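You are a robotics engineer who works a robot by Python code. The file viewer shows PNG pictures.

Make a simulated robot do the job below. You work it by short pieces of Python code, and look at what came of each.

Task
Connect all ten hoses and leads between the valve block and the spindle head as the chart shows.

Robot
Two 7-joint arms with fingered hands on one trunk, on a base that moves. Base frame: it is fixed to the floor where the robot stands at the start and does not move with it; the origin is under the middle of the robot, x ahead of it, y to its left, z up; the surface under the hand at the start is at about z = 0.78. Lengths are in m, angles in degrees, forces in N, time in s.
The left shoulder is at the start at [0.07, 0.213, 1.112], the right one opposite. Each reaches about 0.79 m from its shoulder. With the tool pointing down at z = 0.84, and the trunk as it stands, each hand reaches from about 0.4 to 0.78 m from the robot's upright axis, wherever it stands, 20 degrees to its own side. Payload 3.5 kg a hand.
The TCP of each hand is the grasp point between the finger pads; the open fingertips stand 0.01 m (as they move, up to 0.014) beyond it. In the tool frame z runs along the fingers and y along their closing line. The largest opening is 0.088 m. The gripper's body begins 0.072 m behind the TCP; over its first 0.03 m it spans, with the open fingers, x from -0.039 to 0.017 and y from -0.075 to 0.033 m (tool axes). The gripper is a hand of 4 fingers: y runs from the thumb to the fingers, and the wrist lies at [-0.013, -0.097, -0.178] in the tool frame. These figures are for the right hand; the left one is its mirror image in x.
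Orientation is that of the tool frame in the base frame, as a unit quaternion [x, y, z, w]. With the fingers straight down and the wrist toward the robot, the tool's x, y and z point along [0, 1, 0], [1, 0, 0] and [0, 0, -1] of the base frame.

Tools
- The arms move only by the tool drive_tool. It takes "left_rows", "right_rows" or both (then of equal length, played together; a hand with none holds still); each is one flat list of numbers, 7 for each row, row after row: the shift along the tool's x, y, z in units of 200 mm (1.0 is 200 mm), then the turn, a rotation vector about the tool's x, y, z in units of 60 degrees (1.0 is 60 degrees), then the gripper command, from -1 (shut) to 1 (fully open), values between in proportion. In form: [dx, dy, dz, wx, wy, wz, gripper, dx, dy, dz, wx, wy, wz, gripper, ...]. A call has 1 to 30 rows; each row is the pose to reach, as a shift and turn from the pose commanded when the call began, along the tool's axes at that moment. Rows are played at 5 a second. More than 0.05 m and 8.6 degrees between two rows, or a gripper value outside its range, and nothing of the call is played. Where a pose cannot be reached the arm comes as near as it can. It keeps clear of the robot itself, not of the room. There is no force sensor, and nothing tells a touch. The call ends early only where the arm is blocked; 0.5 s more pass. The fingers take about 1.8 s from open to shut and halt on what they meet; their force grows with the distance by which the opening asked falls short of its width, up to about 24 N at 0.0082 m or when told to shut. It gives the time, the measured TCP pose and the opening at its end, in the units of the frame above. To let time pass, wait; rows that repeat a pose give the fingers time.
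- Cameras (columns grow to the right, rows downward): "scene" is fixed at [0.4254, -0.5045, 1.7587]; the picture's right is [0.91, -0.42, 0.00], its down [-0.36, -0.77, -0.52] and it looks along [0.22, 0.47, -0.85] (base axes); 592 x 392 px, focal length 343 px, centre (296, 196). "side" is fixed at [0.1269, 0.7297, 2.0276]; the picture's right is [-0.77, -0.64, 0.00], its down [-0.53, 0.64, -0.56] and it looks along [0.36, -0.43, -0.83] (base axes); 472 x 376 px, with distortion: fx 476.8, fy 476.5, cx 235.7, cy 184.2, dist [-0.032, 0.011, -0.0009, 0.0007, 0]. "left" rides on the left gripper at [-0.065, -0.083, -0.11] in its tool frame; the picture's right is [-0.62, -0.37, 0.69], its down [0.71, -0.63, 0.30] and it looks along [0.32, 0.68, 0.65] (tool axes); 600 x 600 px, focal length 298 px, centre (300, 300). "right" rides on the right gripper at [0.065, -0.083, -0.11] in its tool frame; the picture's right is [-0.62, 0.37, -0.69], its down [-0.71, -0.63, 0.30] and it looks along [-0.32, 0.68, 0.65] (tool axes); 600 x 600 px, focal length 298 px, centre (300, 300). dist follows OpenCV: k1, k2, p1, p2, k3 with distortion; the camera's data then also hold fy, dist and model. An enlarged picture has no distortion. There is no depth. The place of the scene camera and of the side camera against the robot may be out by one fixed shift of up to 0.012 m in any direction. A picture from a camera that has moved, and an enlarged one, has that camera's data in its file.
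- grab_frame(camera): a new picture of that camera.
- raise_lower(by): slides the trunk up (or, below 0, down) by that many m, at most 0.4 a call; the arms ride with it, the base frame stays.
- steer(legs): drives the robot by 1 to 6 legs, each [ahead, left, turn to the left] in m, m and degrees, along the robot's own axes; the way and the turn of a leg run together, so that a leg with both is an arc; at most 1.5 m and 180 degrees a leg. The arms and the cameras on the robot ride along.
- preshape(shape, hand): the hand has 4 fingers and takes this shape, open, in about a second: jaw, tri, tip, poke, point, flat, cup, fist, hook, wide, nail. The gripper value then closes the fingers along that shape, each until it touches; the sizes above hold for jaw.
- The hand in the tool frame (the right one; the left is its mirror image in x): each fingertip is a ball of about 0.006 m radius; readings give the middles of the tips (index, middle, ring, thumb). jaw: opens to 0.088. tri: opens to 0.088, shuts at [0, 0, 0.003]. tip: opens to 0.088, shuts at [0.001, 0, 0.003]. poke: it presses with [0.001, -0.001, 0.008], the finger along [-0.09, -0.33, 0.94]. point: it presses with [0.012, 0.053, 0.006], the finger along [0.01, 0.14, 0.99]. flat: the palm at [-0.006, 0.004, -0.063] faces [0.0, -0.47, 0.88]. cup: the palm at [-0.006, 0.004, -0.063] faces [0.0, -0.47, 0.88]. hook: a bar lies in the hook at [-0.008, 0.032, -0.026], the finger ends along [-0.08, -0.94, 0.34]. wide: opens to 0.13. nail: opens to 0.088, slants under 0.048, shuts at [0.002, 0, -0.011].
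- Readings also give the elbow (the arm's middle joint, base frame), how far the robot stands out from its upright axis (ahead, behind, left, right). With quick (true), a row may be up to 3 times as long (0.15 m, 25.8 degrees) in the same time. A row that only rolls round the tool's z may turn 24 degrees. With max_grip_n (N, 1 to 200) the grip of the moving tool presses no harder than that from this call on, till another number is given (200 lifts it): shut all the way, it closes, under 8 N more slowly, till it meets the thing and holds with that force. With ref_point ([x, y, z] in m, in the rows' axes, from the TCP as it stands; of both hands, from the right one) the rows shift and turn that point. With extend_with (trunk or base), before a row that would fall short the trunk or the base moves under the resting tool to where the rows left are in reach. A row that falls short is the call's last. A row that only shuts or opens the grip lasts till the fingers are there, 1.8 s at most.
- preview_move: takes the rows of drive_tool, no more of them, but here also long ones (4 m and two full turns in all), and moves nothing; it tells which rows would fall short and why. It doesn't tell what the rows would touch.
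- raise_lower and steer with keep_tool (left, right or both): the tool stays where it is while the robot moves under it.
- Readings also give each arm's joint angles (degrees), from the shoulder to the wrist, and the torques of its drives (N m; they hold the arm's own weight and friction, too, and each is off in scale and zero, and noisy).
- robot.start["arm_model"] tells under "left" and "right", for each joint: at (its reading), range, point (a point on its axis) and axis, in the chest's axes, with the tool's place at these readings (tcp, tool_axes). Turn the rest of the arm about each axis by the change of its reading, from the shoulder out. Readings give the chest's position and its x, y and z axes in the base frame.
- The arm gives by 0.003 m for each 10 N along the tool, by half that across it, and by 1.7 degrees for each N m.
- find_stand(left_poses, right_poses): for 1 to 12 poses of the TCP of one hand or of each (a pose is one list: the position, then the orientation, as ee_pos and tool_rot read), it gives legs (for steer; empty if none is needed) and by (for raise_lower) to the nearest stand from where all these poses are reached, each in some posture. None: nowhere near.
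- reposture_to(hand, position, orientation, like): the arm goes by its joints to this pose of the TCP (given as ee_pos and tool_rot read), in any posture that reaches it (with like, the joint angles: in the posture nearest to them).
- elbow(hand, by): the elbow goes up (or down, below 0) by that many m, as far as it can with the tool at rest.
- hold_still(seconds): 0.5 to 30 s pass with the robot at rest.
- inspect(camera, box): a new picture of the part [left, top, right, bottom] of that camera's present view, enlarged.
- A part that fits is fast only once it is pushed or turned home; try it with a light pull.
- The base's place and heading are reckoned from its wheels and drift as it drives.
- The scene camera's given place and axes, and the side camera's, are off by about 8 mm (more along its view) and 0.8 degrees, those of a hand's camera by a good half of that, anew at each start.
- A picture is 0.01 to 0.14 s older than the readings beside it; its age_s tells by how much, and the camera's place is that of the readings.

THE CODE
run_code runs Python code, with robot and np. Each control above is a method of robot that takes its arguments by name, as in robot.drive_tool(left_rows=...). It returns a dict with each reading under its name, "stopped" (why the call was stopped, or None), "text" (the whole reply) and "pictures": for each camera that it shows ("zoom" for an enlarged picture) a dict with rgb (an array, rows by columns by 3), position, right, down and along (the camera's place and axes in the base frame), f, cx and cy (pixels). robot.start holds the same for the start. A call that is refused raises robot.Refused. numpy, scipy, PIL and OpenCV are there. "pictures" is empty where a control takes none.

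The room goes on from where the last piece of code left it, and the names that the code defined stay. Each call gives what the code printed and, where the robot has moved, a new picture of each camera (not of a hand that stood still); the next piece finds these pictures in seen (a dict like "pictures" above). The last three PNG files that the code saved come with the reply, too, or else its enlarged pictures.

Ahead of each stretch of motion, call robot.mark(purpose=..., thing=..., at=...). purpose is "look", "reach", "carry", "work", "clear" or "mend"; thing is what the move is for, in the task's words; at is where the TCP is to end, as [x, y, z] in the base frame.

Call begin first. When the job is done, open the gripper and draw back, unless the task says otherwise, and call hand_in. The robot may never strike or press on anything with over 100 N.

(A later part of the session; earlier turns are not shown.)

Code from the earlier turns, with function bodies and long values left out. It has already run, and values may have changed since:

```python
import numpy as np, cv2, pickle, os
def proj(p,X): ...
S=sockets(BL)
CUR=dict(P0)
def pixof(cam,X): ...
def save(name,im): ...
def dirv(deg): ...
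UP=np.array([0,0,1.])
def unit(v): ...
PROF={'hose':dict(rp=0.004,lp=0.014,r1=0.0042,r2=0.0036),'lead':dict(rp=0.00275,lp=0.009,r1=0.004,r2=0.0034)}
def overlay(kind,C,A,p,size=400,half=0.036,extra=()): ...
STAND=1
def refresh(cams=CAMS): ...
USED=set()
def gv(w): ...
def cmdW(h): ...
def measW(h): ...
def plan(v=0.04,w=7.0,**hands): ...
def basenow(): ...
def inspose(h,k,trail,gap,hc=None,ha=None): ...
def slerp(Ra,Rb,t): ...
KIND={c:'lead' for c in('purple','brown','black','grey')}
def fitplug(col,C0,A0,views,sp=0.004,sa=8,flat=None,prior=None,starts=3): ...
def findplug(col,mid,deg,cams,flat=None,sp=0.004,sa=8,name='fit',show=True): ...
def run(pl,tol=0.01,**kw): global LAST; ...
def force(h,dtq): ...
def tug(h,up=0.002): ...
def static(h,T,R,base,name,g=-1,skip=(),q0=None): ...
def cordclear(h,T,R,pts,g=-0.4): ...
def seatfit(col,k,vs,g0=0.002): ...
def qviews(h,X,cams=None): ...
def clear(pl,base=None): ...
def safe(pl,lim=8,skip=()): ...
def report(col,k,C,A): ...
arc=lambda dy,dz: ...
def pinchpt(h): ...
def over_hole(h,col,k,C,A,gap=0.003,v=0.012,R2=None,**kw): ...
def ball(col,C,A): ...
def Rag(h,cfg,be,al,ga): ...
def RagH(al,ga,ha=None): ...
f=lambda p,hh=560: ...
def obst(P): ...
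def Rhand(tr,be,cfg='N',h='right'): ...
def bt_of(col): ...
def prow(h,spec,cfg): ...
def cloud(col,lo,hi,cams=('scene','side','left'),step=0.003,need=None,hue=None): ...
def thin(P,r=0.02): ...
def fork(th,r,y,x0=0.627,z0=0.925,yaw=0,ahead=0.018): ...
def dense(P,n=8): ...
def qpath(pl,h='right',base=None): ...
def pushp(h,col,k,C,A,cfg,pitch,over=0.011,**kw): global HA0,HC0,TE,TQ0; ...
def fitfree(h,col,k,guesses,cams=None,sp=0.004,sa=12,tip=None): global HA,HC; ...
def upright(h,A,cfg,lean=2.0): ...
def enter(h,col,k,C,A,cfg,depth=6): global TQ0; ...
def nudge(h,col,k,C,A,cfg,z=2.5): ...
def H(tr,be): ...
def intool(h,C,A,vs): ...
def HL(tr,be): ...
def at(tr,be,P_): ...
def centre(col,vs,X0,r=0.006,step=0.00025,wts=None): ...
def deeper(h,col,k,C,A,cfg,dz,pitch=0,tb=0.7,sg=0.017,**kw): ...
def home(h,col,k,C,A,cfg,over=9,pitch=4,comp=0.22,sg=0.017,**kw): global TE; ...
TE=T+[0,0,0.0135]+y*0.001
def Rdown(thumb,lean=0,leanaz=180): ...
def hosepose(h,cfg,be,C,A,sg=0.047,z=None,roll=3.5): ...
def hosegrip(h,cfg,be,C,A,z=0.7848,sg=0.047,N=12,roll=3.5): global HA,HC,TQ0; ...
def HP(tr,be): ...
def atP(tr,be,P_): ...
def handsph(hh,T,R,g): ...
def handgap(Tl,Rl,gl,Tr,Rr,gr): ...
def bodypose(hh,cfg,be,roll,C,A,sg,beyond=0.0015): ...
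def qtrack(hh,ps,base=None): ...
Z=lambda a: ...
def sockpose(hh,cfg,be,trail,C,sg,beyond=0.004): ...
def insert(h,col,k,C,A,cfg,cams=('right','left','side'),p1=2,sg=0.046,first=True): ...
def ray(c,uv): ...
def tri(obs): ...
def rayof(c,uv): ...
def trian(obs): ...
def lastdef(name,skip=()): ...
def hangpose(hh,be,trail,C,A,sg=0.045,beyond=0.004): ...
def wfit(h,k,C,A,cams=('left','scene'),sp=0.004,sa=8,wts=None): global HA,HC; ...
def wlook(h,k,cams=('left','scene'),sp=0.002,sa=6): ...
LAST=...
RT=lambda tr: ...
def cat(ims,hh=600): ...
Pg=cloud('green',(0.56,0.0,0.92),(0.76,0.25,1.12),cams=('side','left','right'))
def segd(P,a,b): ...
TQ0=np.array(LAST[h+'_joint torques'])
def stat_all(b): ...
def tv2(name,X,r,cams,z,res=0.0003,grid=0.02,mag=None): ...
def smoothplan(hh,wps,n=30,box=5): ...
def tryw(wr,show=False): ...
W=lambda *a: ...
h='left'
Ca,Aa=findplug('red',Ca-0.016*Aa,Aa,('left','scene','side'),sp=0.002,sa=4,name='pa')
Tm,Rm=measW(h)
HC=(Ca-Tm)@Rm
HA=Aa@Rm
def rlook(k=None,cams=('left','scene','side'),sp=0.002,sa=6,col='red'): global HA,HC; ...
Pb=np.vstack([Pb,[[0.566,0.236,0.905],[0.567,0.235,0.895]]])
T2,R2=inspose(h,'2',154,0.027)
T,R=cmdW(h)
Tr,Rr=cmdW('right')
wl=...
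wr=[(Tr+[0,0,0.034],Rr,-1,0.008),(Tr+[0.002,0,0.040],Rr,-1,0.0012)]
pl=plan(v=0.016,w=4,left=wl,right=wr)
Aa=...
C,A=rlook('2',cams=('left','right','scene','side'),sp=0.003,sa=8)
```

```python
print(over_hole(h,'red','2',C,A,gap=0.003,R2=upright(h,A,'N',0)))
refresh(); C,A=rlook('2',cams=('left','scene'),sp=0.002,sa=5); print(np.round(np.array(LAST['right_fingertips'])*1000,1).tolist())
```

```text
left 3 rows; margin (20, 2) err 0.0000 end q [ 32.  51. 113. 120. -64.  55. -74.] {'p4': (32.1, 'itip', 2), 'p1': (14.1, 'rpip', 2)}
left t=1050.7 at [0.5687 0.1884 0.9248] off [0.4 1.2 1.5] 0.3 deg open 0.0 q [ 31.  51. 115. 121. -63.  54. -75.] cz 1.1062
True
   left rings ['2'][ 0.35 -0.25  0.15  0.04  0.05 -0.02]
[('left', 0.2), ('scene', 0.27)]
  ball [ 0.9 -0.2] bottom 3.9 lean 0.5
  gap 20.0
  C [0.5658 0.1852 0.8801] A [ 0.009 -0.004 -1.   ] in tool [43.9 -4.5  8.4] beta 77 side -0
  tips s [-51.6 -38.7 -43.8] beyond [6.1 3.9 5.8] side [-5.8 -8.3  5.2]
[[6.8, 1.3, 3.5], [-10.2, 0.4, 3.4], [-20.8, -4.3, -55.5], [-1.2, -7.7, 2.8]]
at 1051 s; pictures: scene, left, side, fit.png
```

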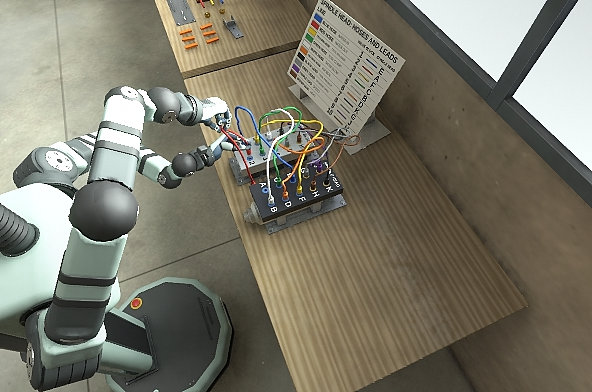

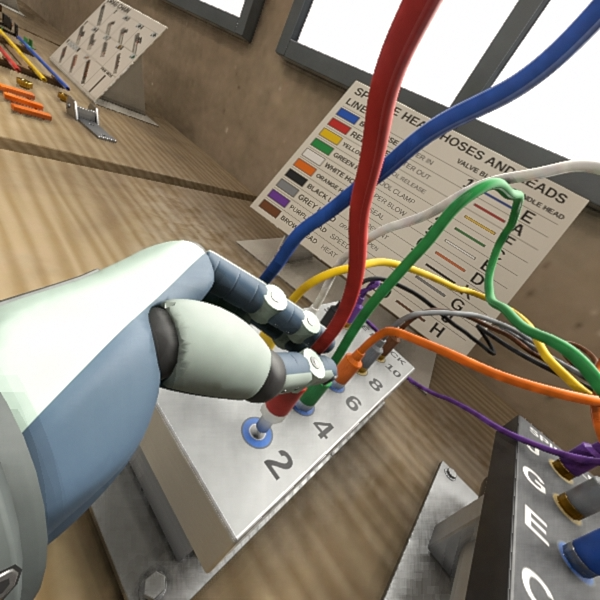

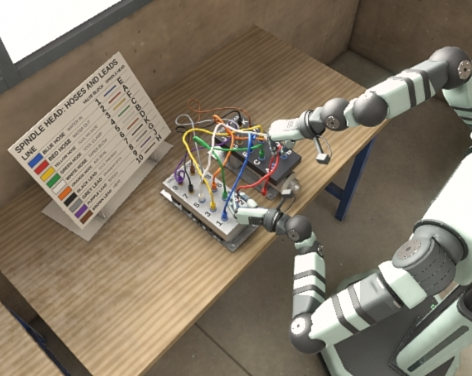

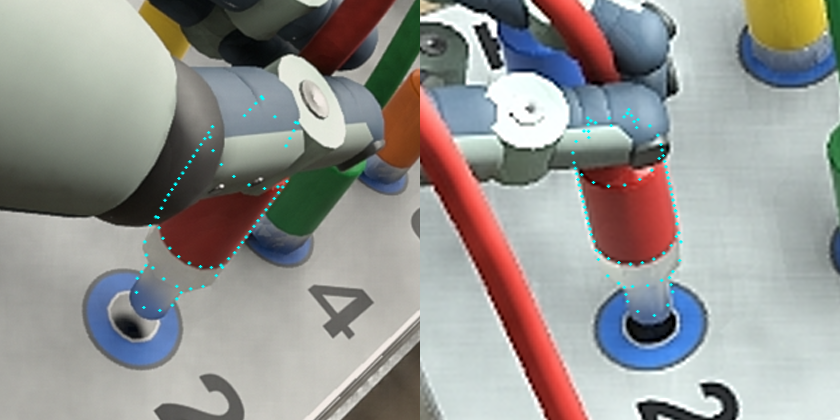

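```python
enter(h,'red','2',C,A,'N',7)
refresh(); C,A=rlook('2',cams=('left','scene'),sp=0.002,sa=4); b=(ball('red',C,A)-S['2'])*1000
if b[2]-4<-3.5 and np.linalg.norm(b[:2])<1.5 and -A[2]>np.cos(np.radians(6)):
    T,R=cmdW(h); lat=((S['2']-(C-0.044*A))*1000)[:2]; n=4
    pl=prow(h,[(*(lat*min(1,i/2)),-7.5*max(0,i-0.6)/(n-0.6),-2*i/n) for i in range(1,n+1)],'N')
    Tr,Rr=cmdW('right'); pl['right']=[(Tr+np.array([0.002,0.0,-0.014])*i/n,Rr,-1) for i in range(1,n+1)]
    run(pl,tol=0.02); print('force',np.round(force(h,np.array(LAST[h+'_joint torques'])-TQ0),1))
    refresh(); C,A=rlook('2',cams=('left','scene'),sp=0.002,sa=4)
```

```text
left t=1052.4 at [0.5666 0.187  0.9156] off [-0.7 -0.5  3.3] 0.3 deg open 0.0 q [ 30.  51. 114. 120. -64.  53. -74.] cz 1.1062
force [ 4.  -0.4  2.6]
   left rings ['2'][-1.01  0.7  -0.31 -0.1  -0.11  0.03]
[('left', 0.22), ('scene', 0.29)]
  ball [0.4 0.1] bottom -5.0 lean 1.6
  gap 11.1
  C [0.565  0.1857 0.8711] A [ 0.027 -0.008 -1.   ] in tool [43.6 -2.3  8.8] beta 76 side -0
  tips s [-51.  -37.2 -43.5] beyond [6.6 4.7 6.1] side [-3.5 -7.4  7.3]
left t=1053.4 at [0.5677 0.1863 0.9081] off [-0.7 -0.6  3.2] 0.7 deg open 0.0 q [ 31.  51. 114. 120. -62.  54. -73.] cz 1.1057
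right t=1053.4 at [0.4969 0.1195 1.0953] off [-0.1 -0.1  0.8] 0.5 deg open 0.0 q [139. -14.  74.  74.  60. -10. -19.] cz 1.1057
force [ 0.8 -0.6  6.1]
   left rings ['2'][-0.63  0.22 -0.13 -0.04 -0.07  0.02]
[('left', 0.2), ('scene', 0.26)]
  ball [1.4 0.9] bottom -9.9 lean 2.3
  gap 6.2
  C [0.5659 0.1862 0.8662] A [ 0.038  0.015 -0.999] in tool [41.  -1.1  8.7] beta 74 side 1
  tips s [-48.9 -34.3 -41. ] beyond [7.8 5.1 6.9] side [-4.1 -7.2  7.3]
at 1054 s; pictures: scene, right, left, side, fit.png
```

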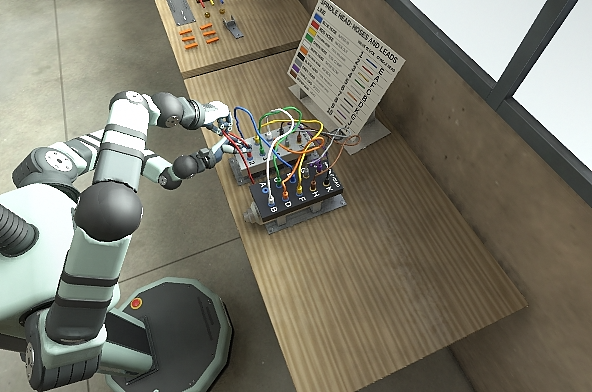

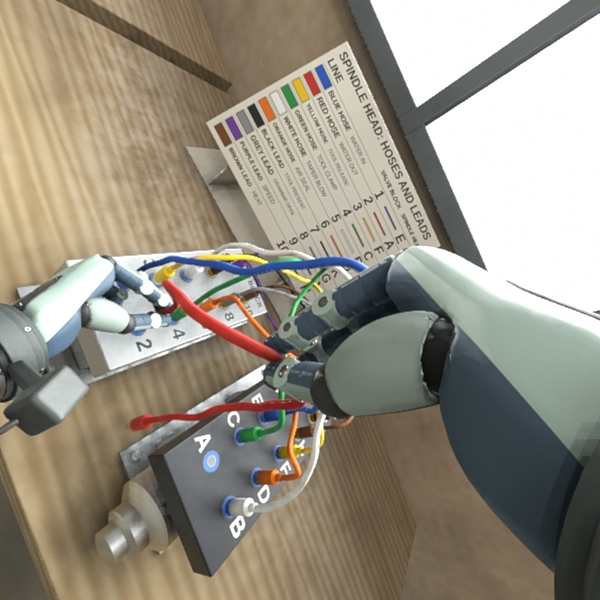

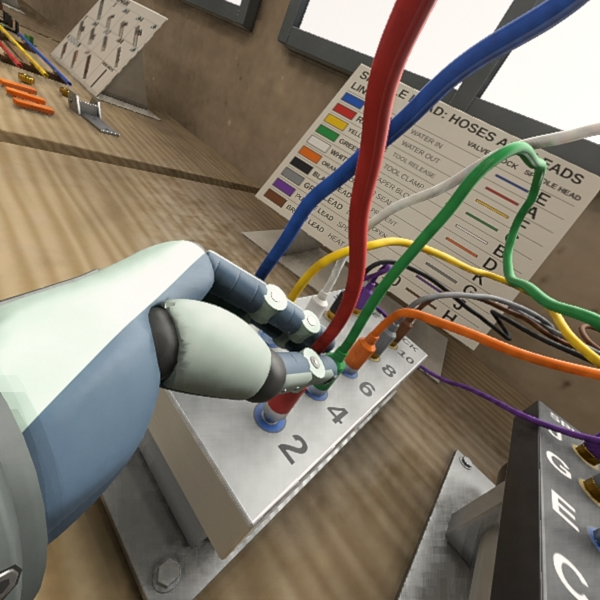

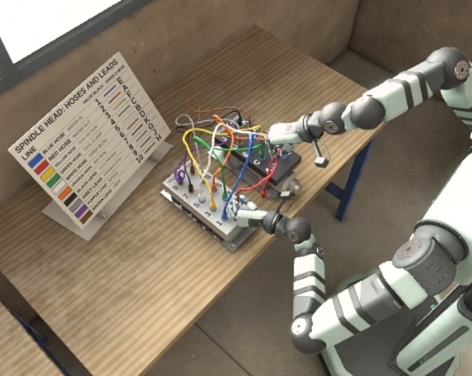

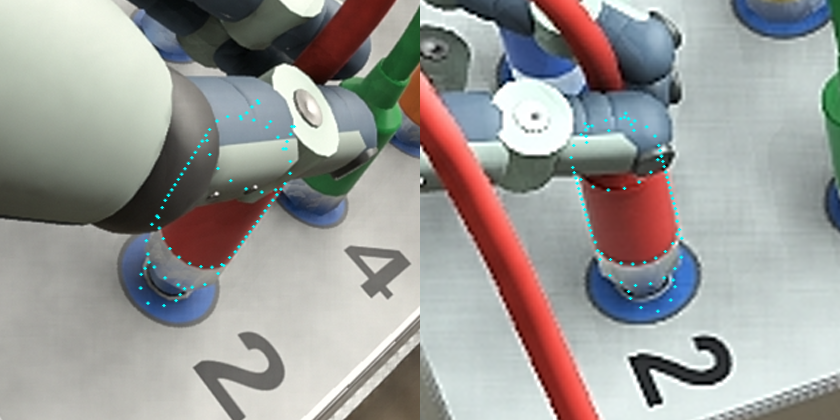

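```python
print(home(h,'red','2',C,A,'N',over=7,pitch=2,comp=0.05,sg=0.035,max_grip_n=16))
refresh(); vs=qviews(h,S['2']+[0,0,0.012],('left','scene')); C,A=seatfit('red','2',vs)
Tm,Rm=measW(h); ft=np.array(LAST[h+'_fingertips']); print(np.round((Tm+ft@Rm.T-S['2'])*1000,1).tolist())
```

```text
left t=1054.9 at [0.5672 0.1869 0.8999] off [-1.4  0.5  7.5] 0.9 deg open 0.0 q [ 31.  51. 113. 119. -61.  56. -73.] cz 1.1057
force [-1.3  0.3 11.8]
True
   left rings []
seat red 2 gap 3.1 xy [ 0.2 -0. ] top leans [1.6 0.2] [('left', 0.15), ('scene', 0.2)]
[[8.1, 0.5, 46.7], [7.5, 3.9, 33.6], [-52.4, 23.9, 34.0], [3.1, -7.1, 40.6]]
at 1055 s; pictures: scene, left, side, seat.png
```

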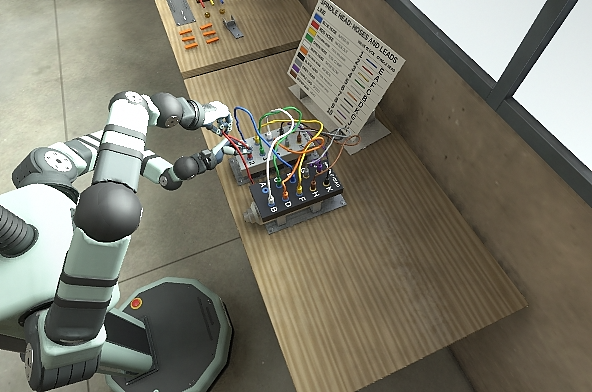

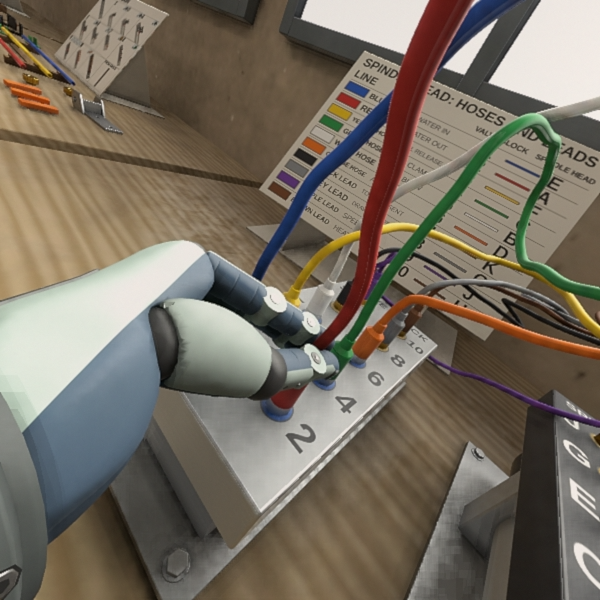

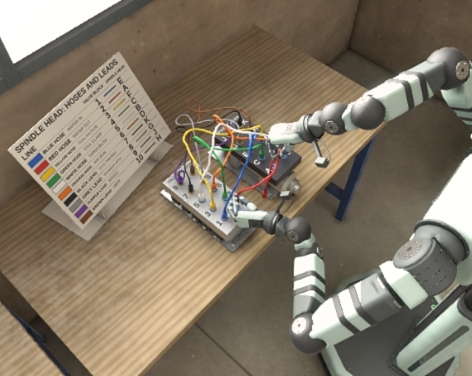

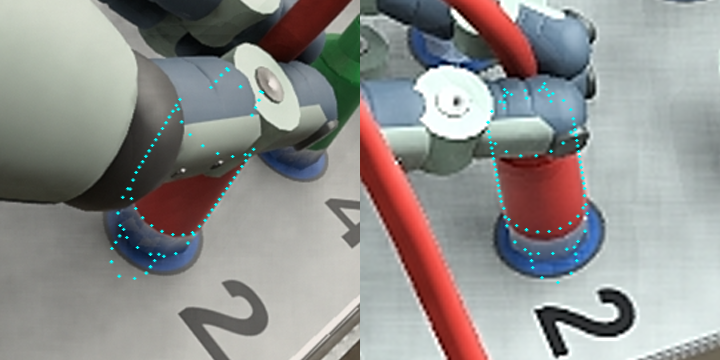

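```python
C,A=seatfit('red','2',vs,g0=0.0003)
C,A=seatfit('red','2',vs[1:],g0=0.001)
p=vs[1][0]
save('a',np.hstack([overlay(KIND['red'],S['2']+[0,0,g_],-UP,p,500,0.026) for g_ in (0.0002,0.0015,0.003)]))
p=vs[0][0]
save('b',np.hstack([overlay(KIND['red'],S['2']+[0,0,g_],-UP,p,500,0.026) for g_ in (0.0002,0.0015,0.003)]))
```

```text
seat red 2 gap 3.1 xy [0.2 0. ] top leans [1.6 0.2] [('left', 0.15), ('scene', 0.2)]
seat red 2 gap 2.4 xy [ 0.1 -0.2] top leans [ 0.5 -2.1] [('scene', 0.24)]
at 1055 s; pictures: seat.png, a.png, b.png
```

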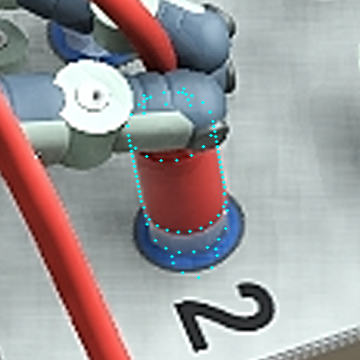

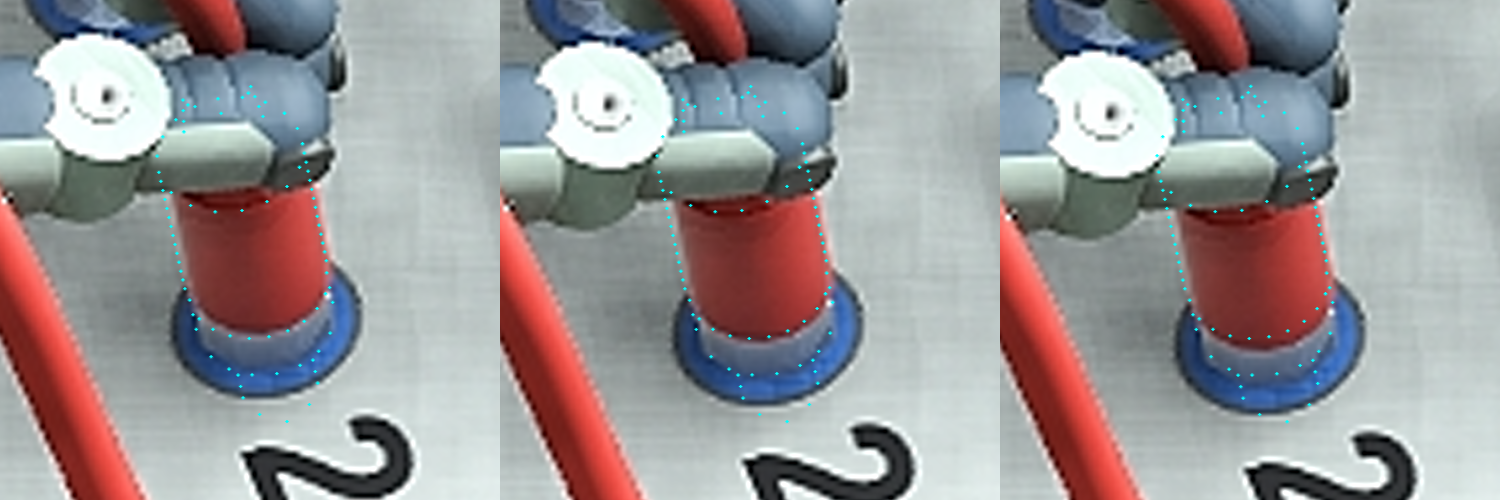

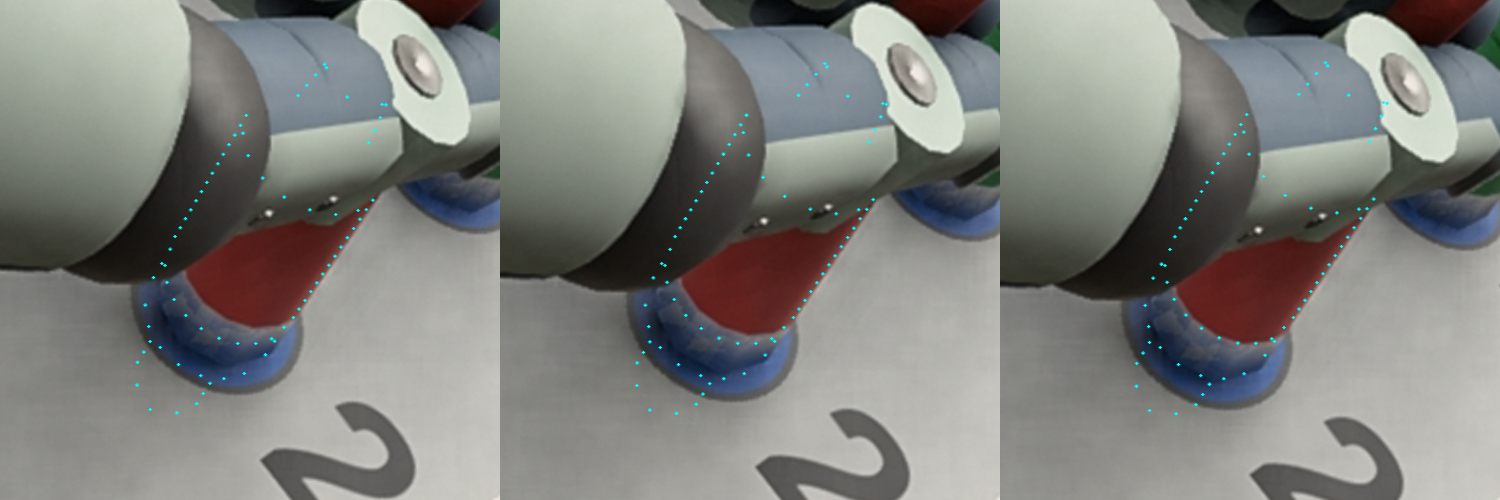

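```python
v0=vs
run(prow(h,[(-0.3,0,-2.5,-0.4),(-0.6,0,-5,-0.8)],'N'),tol=0.025); print('force',np.round(force(h,np.array(LAST[h+'_joint torques'])-TQ0),1))
refresh(); vs=qviews(h,S['2']+[0,0,0.012],('left','scene')); C,A=seatfit('red','2',vs,g0=0.001)
Tm,Rm=measW(h); ft=np.array(LAST[h+'_fingertips']); print(np.round((Tm+ft@Rm.T-S['2'])*1000,1).tolist())
save('a',np.hstack([overlay(KIND['red'],S['2']+[0,0,0.0002],-UP,v[i][0],450,0.026) for i in (1,0) for v in (v0,vs)]))
```

```text
left t=1055.5 at [0.5674 0.1866 0.8996] off [-0.6  0.2 12.2] 1.4 deg open 0.0 q [ 31.  51. 113. 119. -61.  55. -74.] cz 1.1044
force [ 1.9 -0.7 17.8]
   left rings []
seat red 2 gap 3.4 xy [ 0.1 -0.1] top leans [0.9 0.2] [('left', 0.16), ('scene', 0.19)]
[[8.3, 0.1, 46.4], [7.7, 3.6, 33.3], [-52.1, 23.7, 33.9], [4.5, -7.4, 40.0]]
at 1056 s; pictures: scene, side, seat.png, a.png
```

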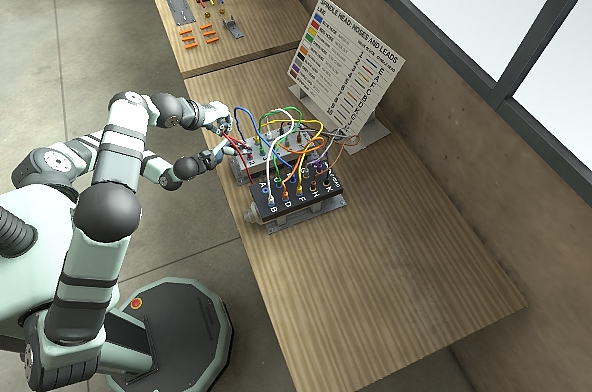

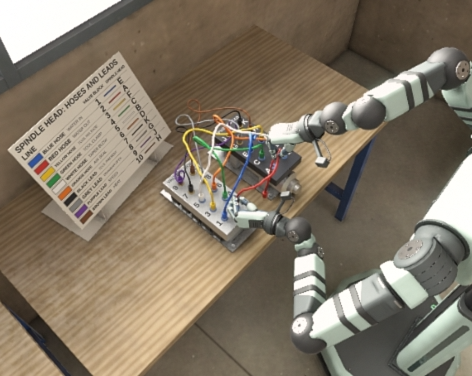

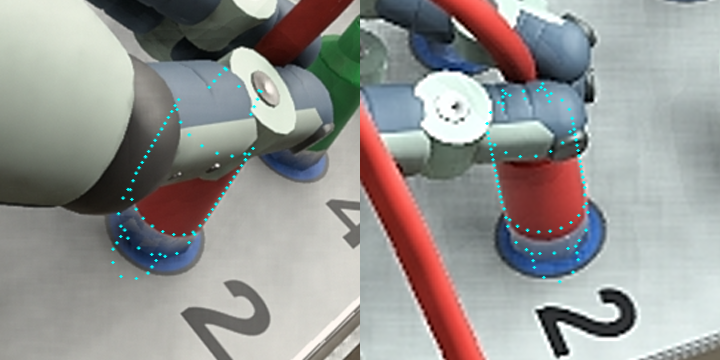

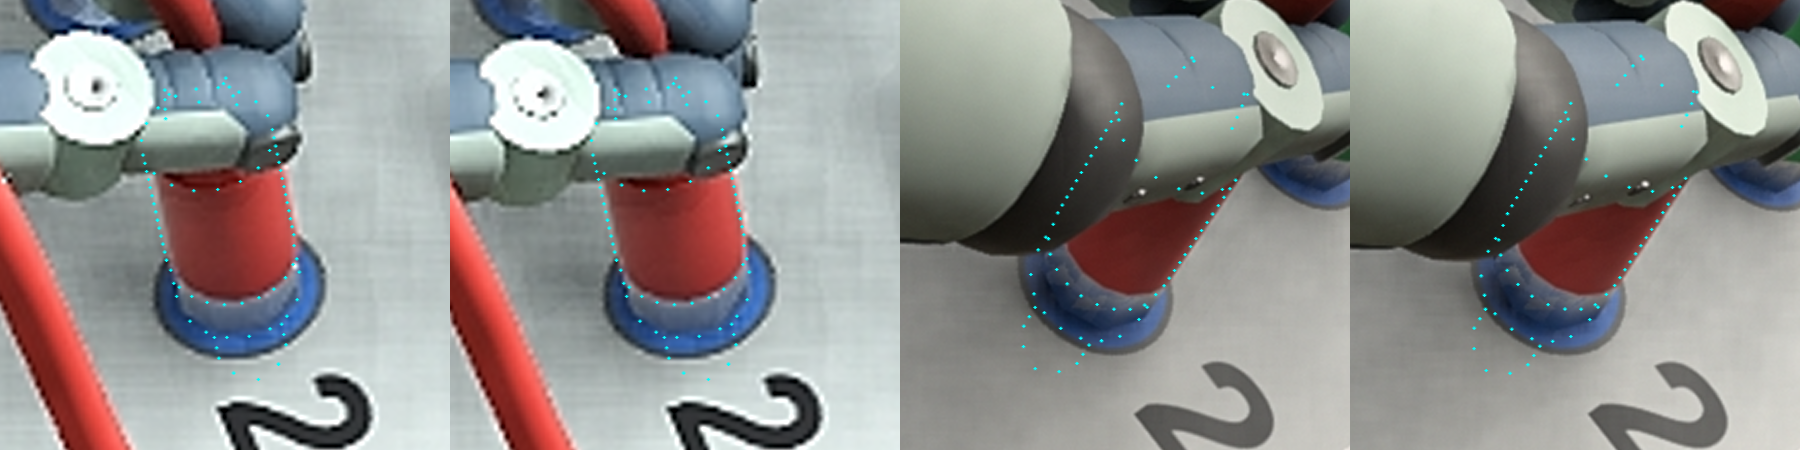

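```python
def ringov(p,k,gap=0.0002,size=600,r=0.016):
    X=S[k]+[0,0,0.004]; uv=proj(p,X)[0]; w=r*p['f']/((X-p['position'])@p['along']); s=size/(2*w)
    M=np.array([[s,0,size/2-s*(uv[0]-0.5)],[0,s,size/2-s*(uv[1]-0.5)]]); im=cv2.warpAffine(p['rgb'],M,(size,size),flags=cv2.INTER_CUBIC)
    t=np.linspace(0,2*np.pi,48,endpoint=False)
    for rr,z,c in ((0.0092,0,(255,255,0)),(0.007,gap+0.005,(0,255,255)),):
        for u in proj(p,S[k]+np.c_[rr*np.cos(t),rr*np.sin(t),np.full(48,z)]): cv2.circle(im,(int(size/2+s*(u[0]-uv[0])),int(size/2+s*(u[1]-uv[1]))),2,c,-1)
    return im
print(PROF[KIND['red']])
ims=[ringov(vs[0][0],'2',size=450),ringov(vs[1][0],'2',size=450),ringov(vs[1][0],'3',size=450),ringov(vs[1][0],'4',size=450)]
save('a',np.hstack(ims))
```

```text
{'rp': 0.004, 'lp': 0.014, 'r1': 0.0041, 'r2': 0.0035}
at 1056 s; pictures: a.png
```

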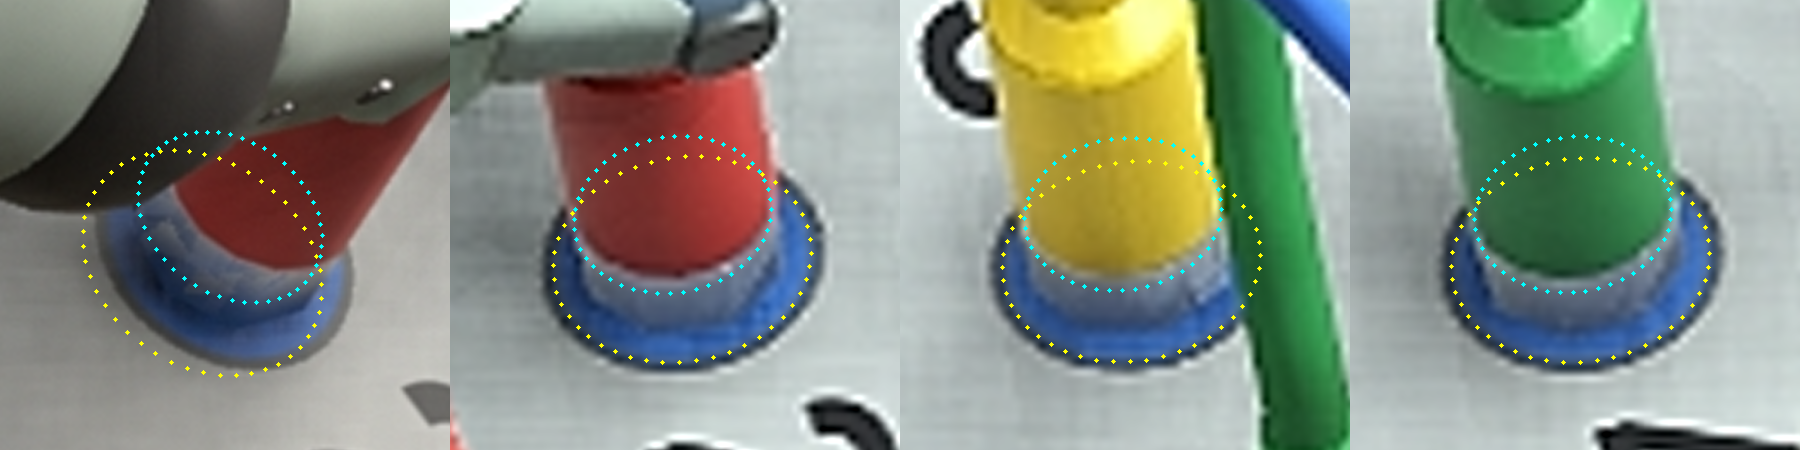

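```python
robot.mark(purpose='work',thing='light pull on the red plug in socket 2',at=[float(x) for x in TE])
print(tug(h,0.0025)); v0=vs
refresh(); vs=qviews(h,S['2']+[0,0,0.012],('left','scene'))
save('a',np.hstack([ringov(v0[1][0],'2',size=450),ringov(vs[1][0],'2',size=450),ringov(v0[0][0],'2',size=450),ringov(vs[0][0],'2',size=450)]))
Tm,Rm=measW(h); ft=np.array(LAST[h+'_fingertips']); print(np.round((Tm+ft@Rm.T-S['2'])*1000,1).tolist())
```

```text
left t=1056.6 at [0.5677 0.187  0.9046] off [-1.   0.2 -0.3] 0.1 deg open 0.0 q [ 32.  51. 114. 120. -61.  58. -76.] cz 1.1043
force on hand [ 0.2  0.1 -3.9]
True
   left rings ['2'][-0.3   0.69 -0.22 -0.09 -0.04  0.01]
[[8.8, 0.5, 51.3], [7.9, 4.1, 38.2], [-51.9, 24.2, 40.4], [4.8, -7.0, 44.9]]
at 1057 s; pictures: scene, left, side, a.png
```

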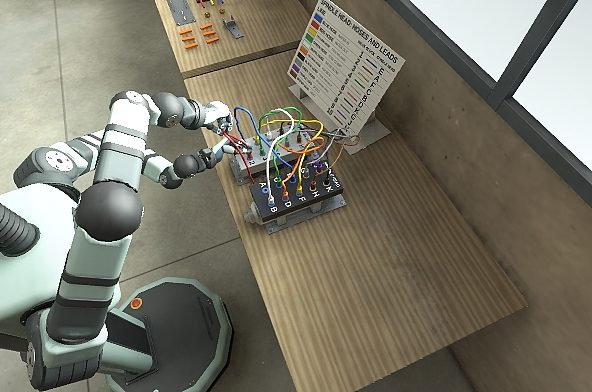

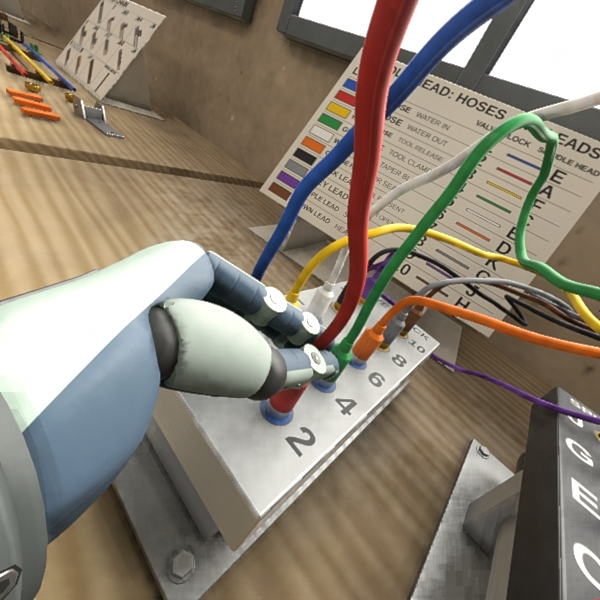

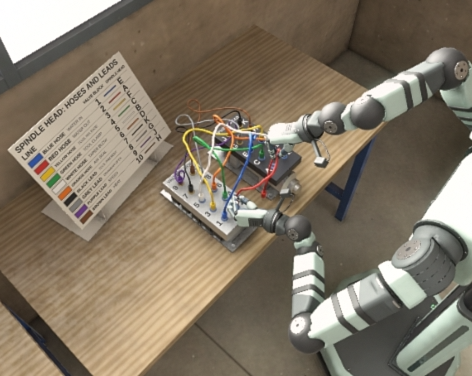

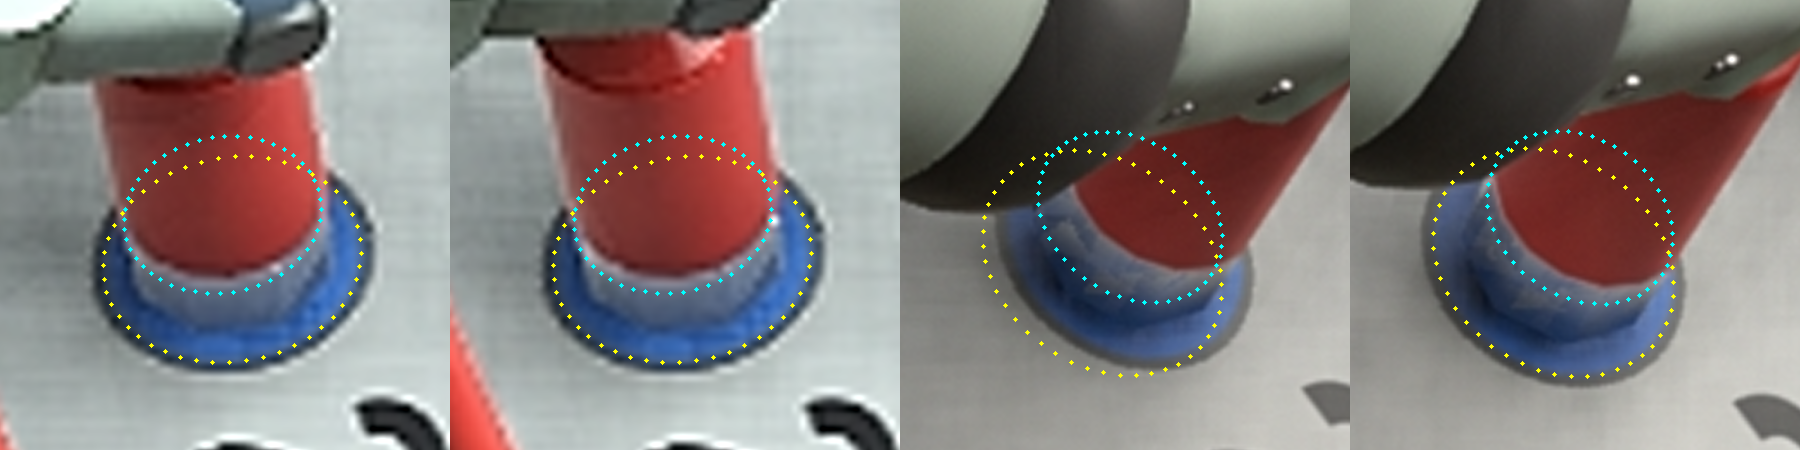

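```python
USED.add('2')
Tr,Rr=cmdW('right')
Cb,Ab=findplug('red',np.array([0.522,0.088,0.83]),-UP,('right','side','scene'),sp=0.007,sa=8,name='pb'); print(ball('red',Cb,Ab),ball('red',Cb,Ab)-measW('right')[0])
```

```text
pb shoulder [0.5406 0.0885 0.8164] dir -38.1 slope -88.3 [('right', 0.39), ('side', 0.22), ('scene', 0.03)]
[0.5409 0.0882 0.8043] [ 0.0432 -0.0311 -0.2896]
at 1057 s; pictures: pb.png
```

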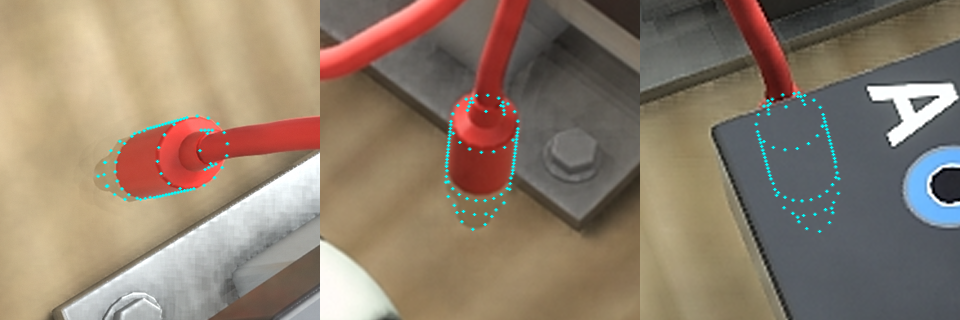

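```python
Cb[2]=0.818; T,R=cmdW(h); gl=gv(0.02); d=dirv(154)
for tr in (135,142,150):
    T_,R_=hangpose('left',76,tr,Cb,Ab,0.0445,0.005); static(h,T_,R_,basenow(),'tr%d'%tr,g=gl,q0=np.array(LAST['left_joint angles']))
Tb,Rb=hangpose('left',76,143,Cb,Ab,0.0445,0.005); Tpre=Tb-0.032*Rb[:,2]
wl=[(T+0.03*d+[0,-0.004,0.001],R,gl),(np.array([0.507,0.175,0.90]),slerp(R,Rb,0.35),gl),(np.array([0.497,0.135,0.882]),slerp(R,Rb,0.75),gl),(Tpre,Rb,gl)]
pl=plan(v=0.016,w=4,left=wl); print(safe(pl,lim=5,skip=('p2',)))
Pr=cloud('red',(0.46,0.06,0.86),(0.60,0.22,1.11),cams=('side','scene','right')); print(np.round(sorted(thin(Pr,0.03).tolist(),key=lambda p:p[2]),3).tolist())
for r,(T_,R_,g_) in zip(clear(pl)['left'],pl['left']): print(np.round(T_,3),{k:(round(v[0]),v[1]) for k,v in r.items() if v[0]<15},cordclear('left',T_,R_,np.vstack([Pb,Pr]),g_))
```

```text
tr135                  [ 33  50 102 116 -49  39 -60] e 0.000 m 28 {'valve': (17, 'rpip')}
tr142                  [ 27  42 108 116 -60  42 -74] e 0.000 m 24 {'valve': (19, 'rpip'), 'spindle': (20, 'tmcp')}
tr150                  [ 15  28 123 115 -66  39 -94] e 0.000 m 18 {'valve': (21, 'rpip'), 'spindle': (14, 'tmcp')}
left 11 rows; margin (12, 4) err 0.0000 end q [ 15.  43. 117. 124. -61.  40. -82.] {'valve': (11.5, 'mpip', 10), 'spindle': (29.3, 'ttip', 10), 'p4': (30.8, 'itip', 0), 'p2': (-4.6, 'ttip', 0), 'p1': (9.9, 'mpip', 0)}
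True
[[0.54, 0.089, 0.872], [0.536, 0.089, 0.897], [0.567, 0.182, 0.92], [0.533, 0.086, 0.929], [0.558, 0.182, 0.941], [0.545, 0.182, 0.964], [0.529, 0.087, 0.967], [0.524, 0.181, 0.988], [0.526, 0.089, 1.002], [0.508, 0.177, 1.012], [0.519, 0.089, 1.032], [0.5, 0.135, 1.063], [0.509, 0.091, 1.068], [0.499, 0.124, 1.076]]
[0.564 0.19  0.905] {'p2': (-5, 'ttip'), 'p1': (10, 'mpip')} {'ttip': 4}
[0.551 0.195 0.906] {'p2': (7, 'ttip')} {}
[0.536 0.195 0.906] {} {}
[0.52  0.188 0.904] {} {}
[0.508 0.177 0.9  ] {} {}
[0.502 0.164 0.896] {} {}
[0.498 0.148 0.888] {} {}
[0.497 0.133 0.881] {} {}
[0.503 0.12  0.875] {} {}
[0.512 0.11  0.871] {'valve': (14, 'mpip')} {}
[0.516 0.107 0.869] {'valve': (12, 'mpip')} {}
at 1057 s; pictures: scene, side, 3406_zoom.png, 3407_zoom.png, 3408_zoom.png
```

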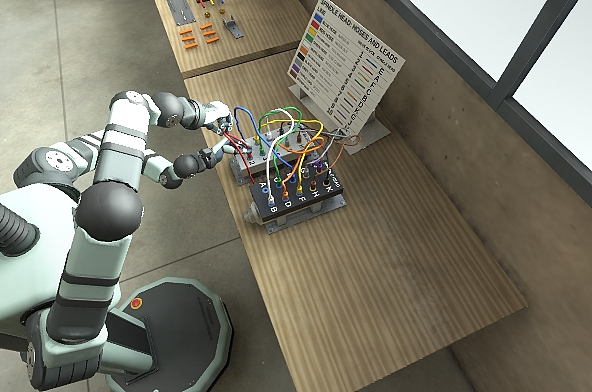

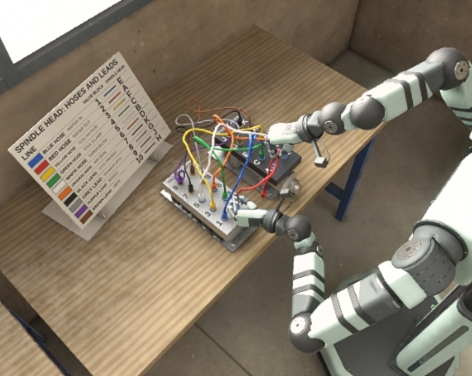

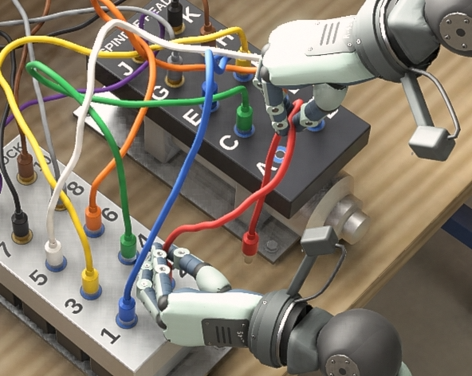

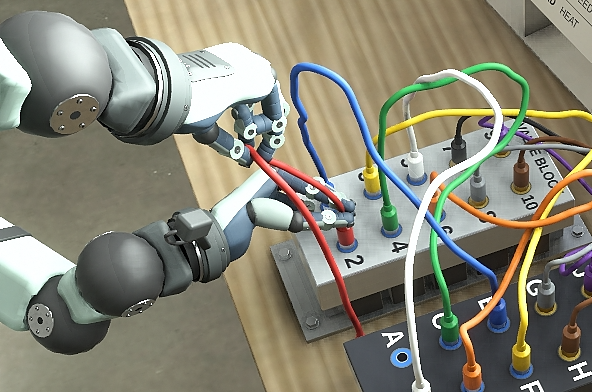

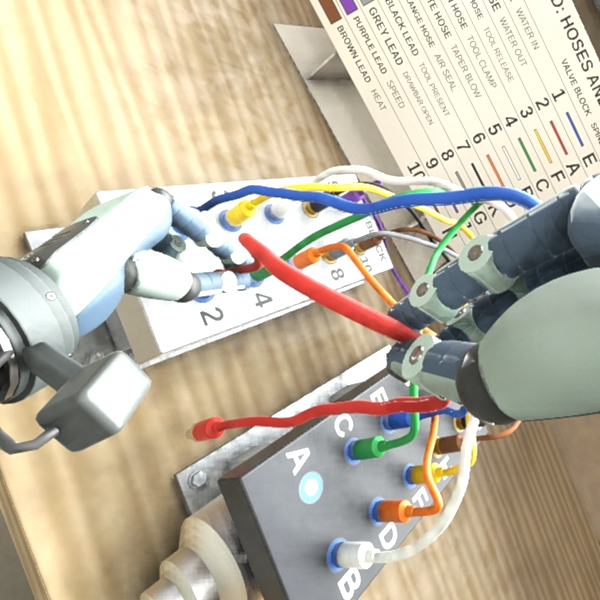

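```python
robot.mark(purpose='clear',thing='red plug in socket 2',at=[float(x) for x in T+0.03*d])
if run({h:[(T-[0,0,0.001],R,gl)]+[(a,b_,gl) for a,b_,c in pl[h][:2]]},max_grip_n=10):
    pl=plan(v=0.016,w=4,left=wl[1:])
    if safe(pl,lim=5,skip=('p2',)):
        robot.mark(purpose='reach',thing='second plug of the red hose',at=[float(x) for x in Tb]); run(pl)
out=[]
for i in range(4):
    r=robot.grab_frame(camera='right'); p=r['pictures']['right']; CUR['right']=p; p['stand']=STAND
    uv=pixof('right',Cb+[0,0,0.016])[0].astype(int); im=p['rgb'][uv[1]-20:uv[1]+20,uv[0]-25:uv[0]+12].astype(int); m=(im[...,0]-im[...,1]>90)
    out.append((r['time_s'],np.round(np.argwhere(m).mean(0),1).tolist()))
print(out); refresh()
```

```text
left t=1058.3 at [0.5503 0.196  0.9072] off [-1.2  1.3  1.4] 0.2 deg open 0.0215 q [ 30.  54. 113. 124. -65.  57. -78.] cz 1.1046
left 10 rows; margin (12, 3) err 0.0000 end q [ 16.  43. 117. 123. -61.  40. -82.] {'valve': (11.5, 'mpip', 9), 'spindle': (29.3, 'ttip', 9), 'p2': (13.4, 'itip', 0), 'p1': (20.5, 'idip', 0)}
left t=1061.2 at [0.5136 0.1069 0.8701] off [-2.5 -0.   1.2] 0.2 deg open 0.0214 q [ 22.  45. 109. 124. -67.  41. -82.] cz 1.1025
Traceback (most recent call last):
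  File "code480", line 11, in <module>
    out.append((r['time_s'],np.round(np.argwhere(m).mean(0),1).tolist()))
                ~^^^^^^^^^^
KeyError: 'time_s'
at 1061 s; pictures: scene, left, side
```

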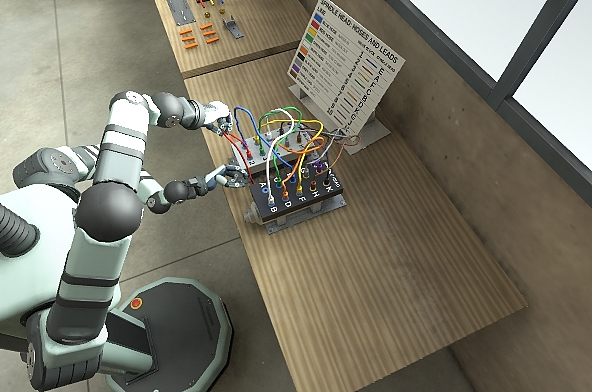

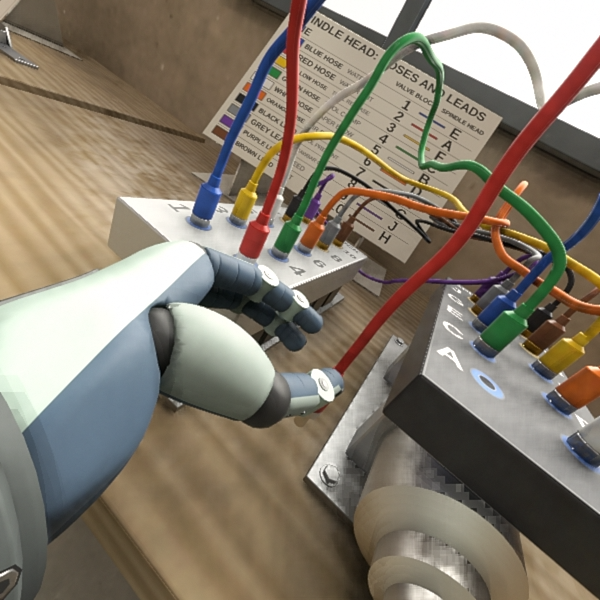

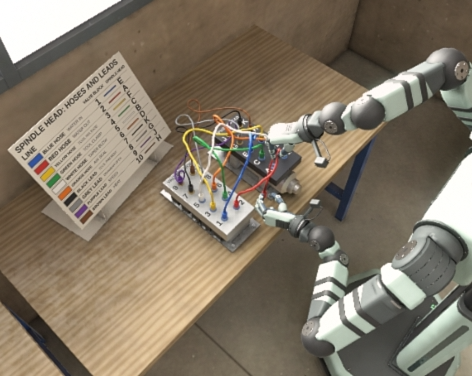

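```python
import time
out=[]
for i in range(5):
    refresh(['right']); p=CUR['right']
    uv=pixof('right',Cb+[0,0,0.016])[0].astype(int); im=p['rgb'][uv[1]-20:uv[1]+20,uv[0]-25:uv[0]+12].astype(int); m=(im[...,0]-im[...,1]>90)
    out.append(np.round(np.argwhere(m).mean(0),1).tolist())
print(out); refresh()
Cb,Ab=findplug('red',Cb-0.016*Ab,Ab,('right','side','left'),sp=0.003,sa=5,name='pb'); print(ball('red',Cb,Ab))
Pr=cloud('red',(0.51,0.06,0.85),(0.57,0.11,0.92),cams=('side','left','right'),step=0.0015); print(np.round(sorted(thin(Pr,0.01).tolist(),key=lambda p:p[2]),4).tolist())
Cb,Ab=findplug('red',Cb-0.016*Ab,Ab,('right','side'),sp=0.002,sa=4,name='pb')
```

```text
[[19.9, 27.0], [19.8, 27.1], [19.9, 27.2], [19.9, 26.9], [19.4, 27.0]]
pb shoulder [0.5386 0.0885 0.8172] dir -57.9 slope -89.0 [('right', 0.36), ('side', 0.16), ('left', 0.06)]
[0.5387 0.0883 0.8051]
[[0.5393, 0.0898, 0.8602], [0.5341, 0.0916, 0.8648], [0.5405, 0.089, 0.8665], [0.5371, 0.0907, 0.872], [0.5352, 0.0909, 0.8819], [0.5385, 0.0885, 0.8905], [0.5338, 0.091, 0.8933], [0.537, 0.0885, 0.9036], [0.5324, 0.0907, 0.9046], [0.5385, 0.0876, 0.9151], [0.532, 0.0896, 0.9154]]
pb shoulder [0.539  0.0883 0.8163] dir -38.1 slope -88.5 [('right', 0.37), ('side', 0.16)]
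at 1061 s; pictures: pb.png
```

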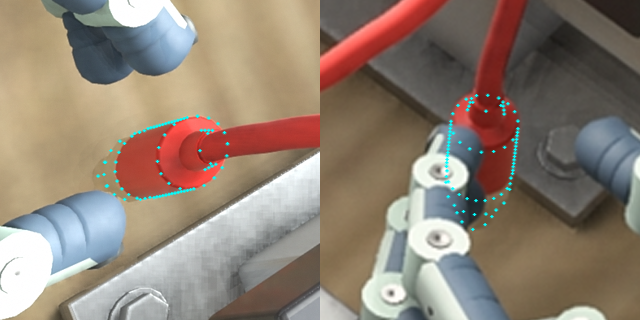

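```python
Cb=np.array([0.5385,0.089,0.8177]); Ab=unit(np.array([0.015,-0.015,-1]))
Tb,Rb=hangpose('left',76,143,Cb,Ab,0.0445,0.0055); gl=gv(0.019)
pl=plan(v=0.011,w=4,left=[(Tb-0.016*Rb[:,2],Rb,gl),(Tb,Rb,gl)])
if safe(pl,lim=5): run(pl)
refresh(); Tm,Rm=measW(h); HC=(Cb-Tm)@Rm; HA=Ab@Rm
C,A=rlook(cams=('left','right','side'),sp=0.002,sa=4)
```

```text
left 4 rows; margin (20, 0) err 0.0000 end q [ 23.  40. 113. 117. -61.  42. -79.] {'valve': (10.5, 'mpip', 0), 'spindle': (11.3, 'tip', 3)}
left t=1062.4 at [0.5386 0.0874 0.8633] off [-1.2 -0.8  1.7] 0.2 deg open 0.02 q [ 24.  40. 110. 118. -63.  43. -80.] cz 1.1051
   left rings []
   right rings []
[('left', 0.05), ('right', 0.25), ('side', 0.18)]
  C [0.5398 0.0877 0.8169] A [ 0.013 -0.018 -1.   ] in tool [45.1  1.3 11. ] beta 76 side -0
  tips s [-53.2 -38.9 -45.9] beyond [5.2 0.8 1.7] side [-15.2 -15.3  17.1]
at 1062 s; pictures: scene, left, side, fit.png
```

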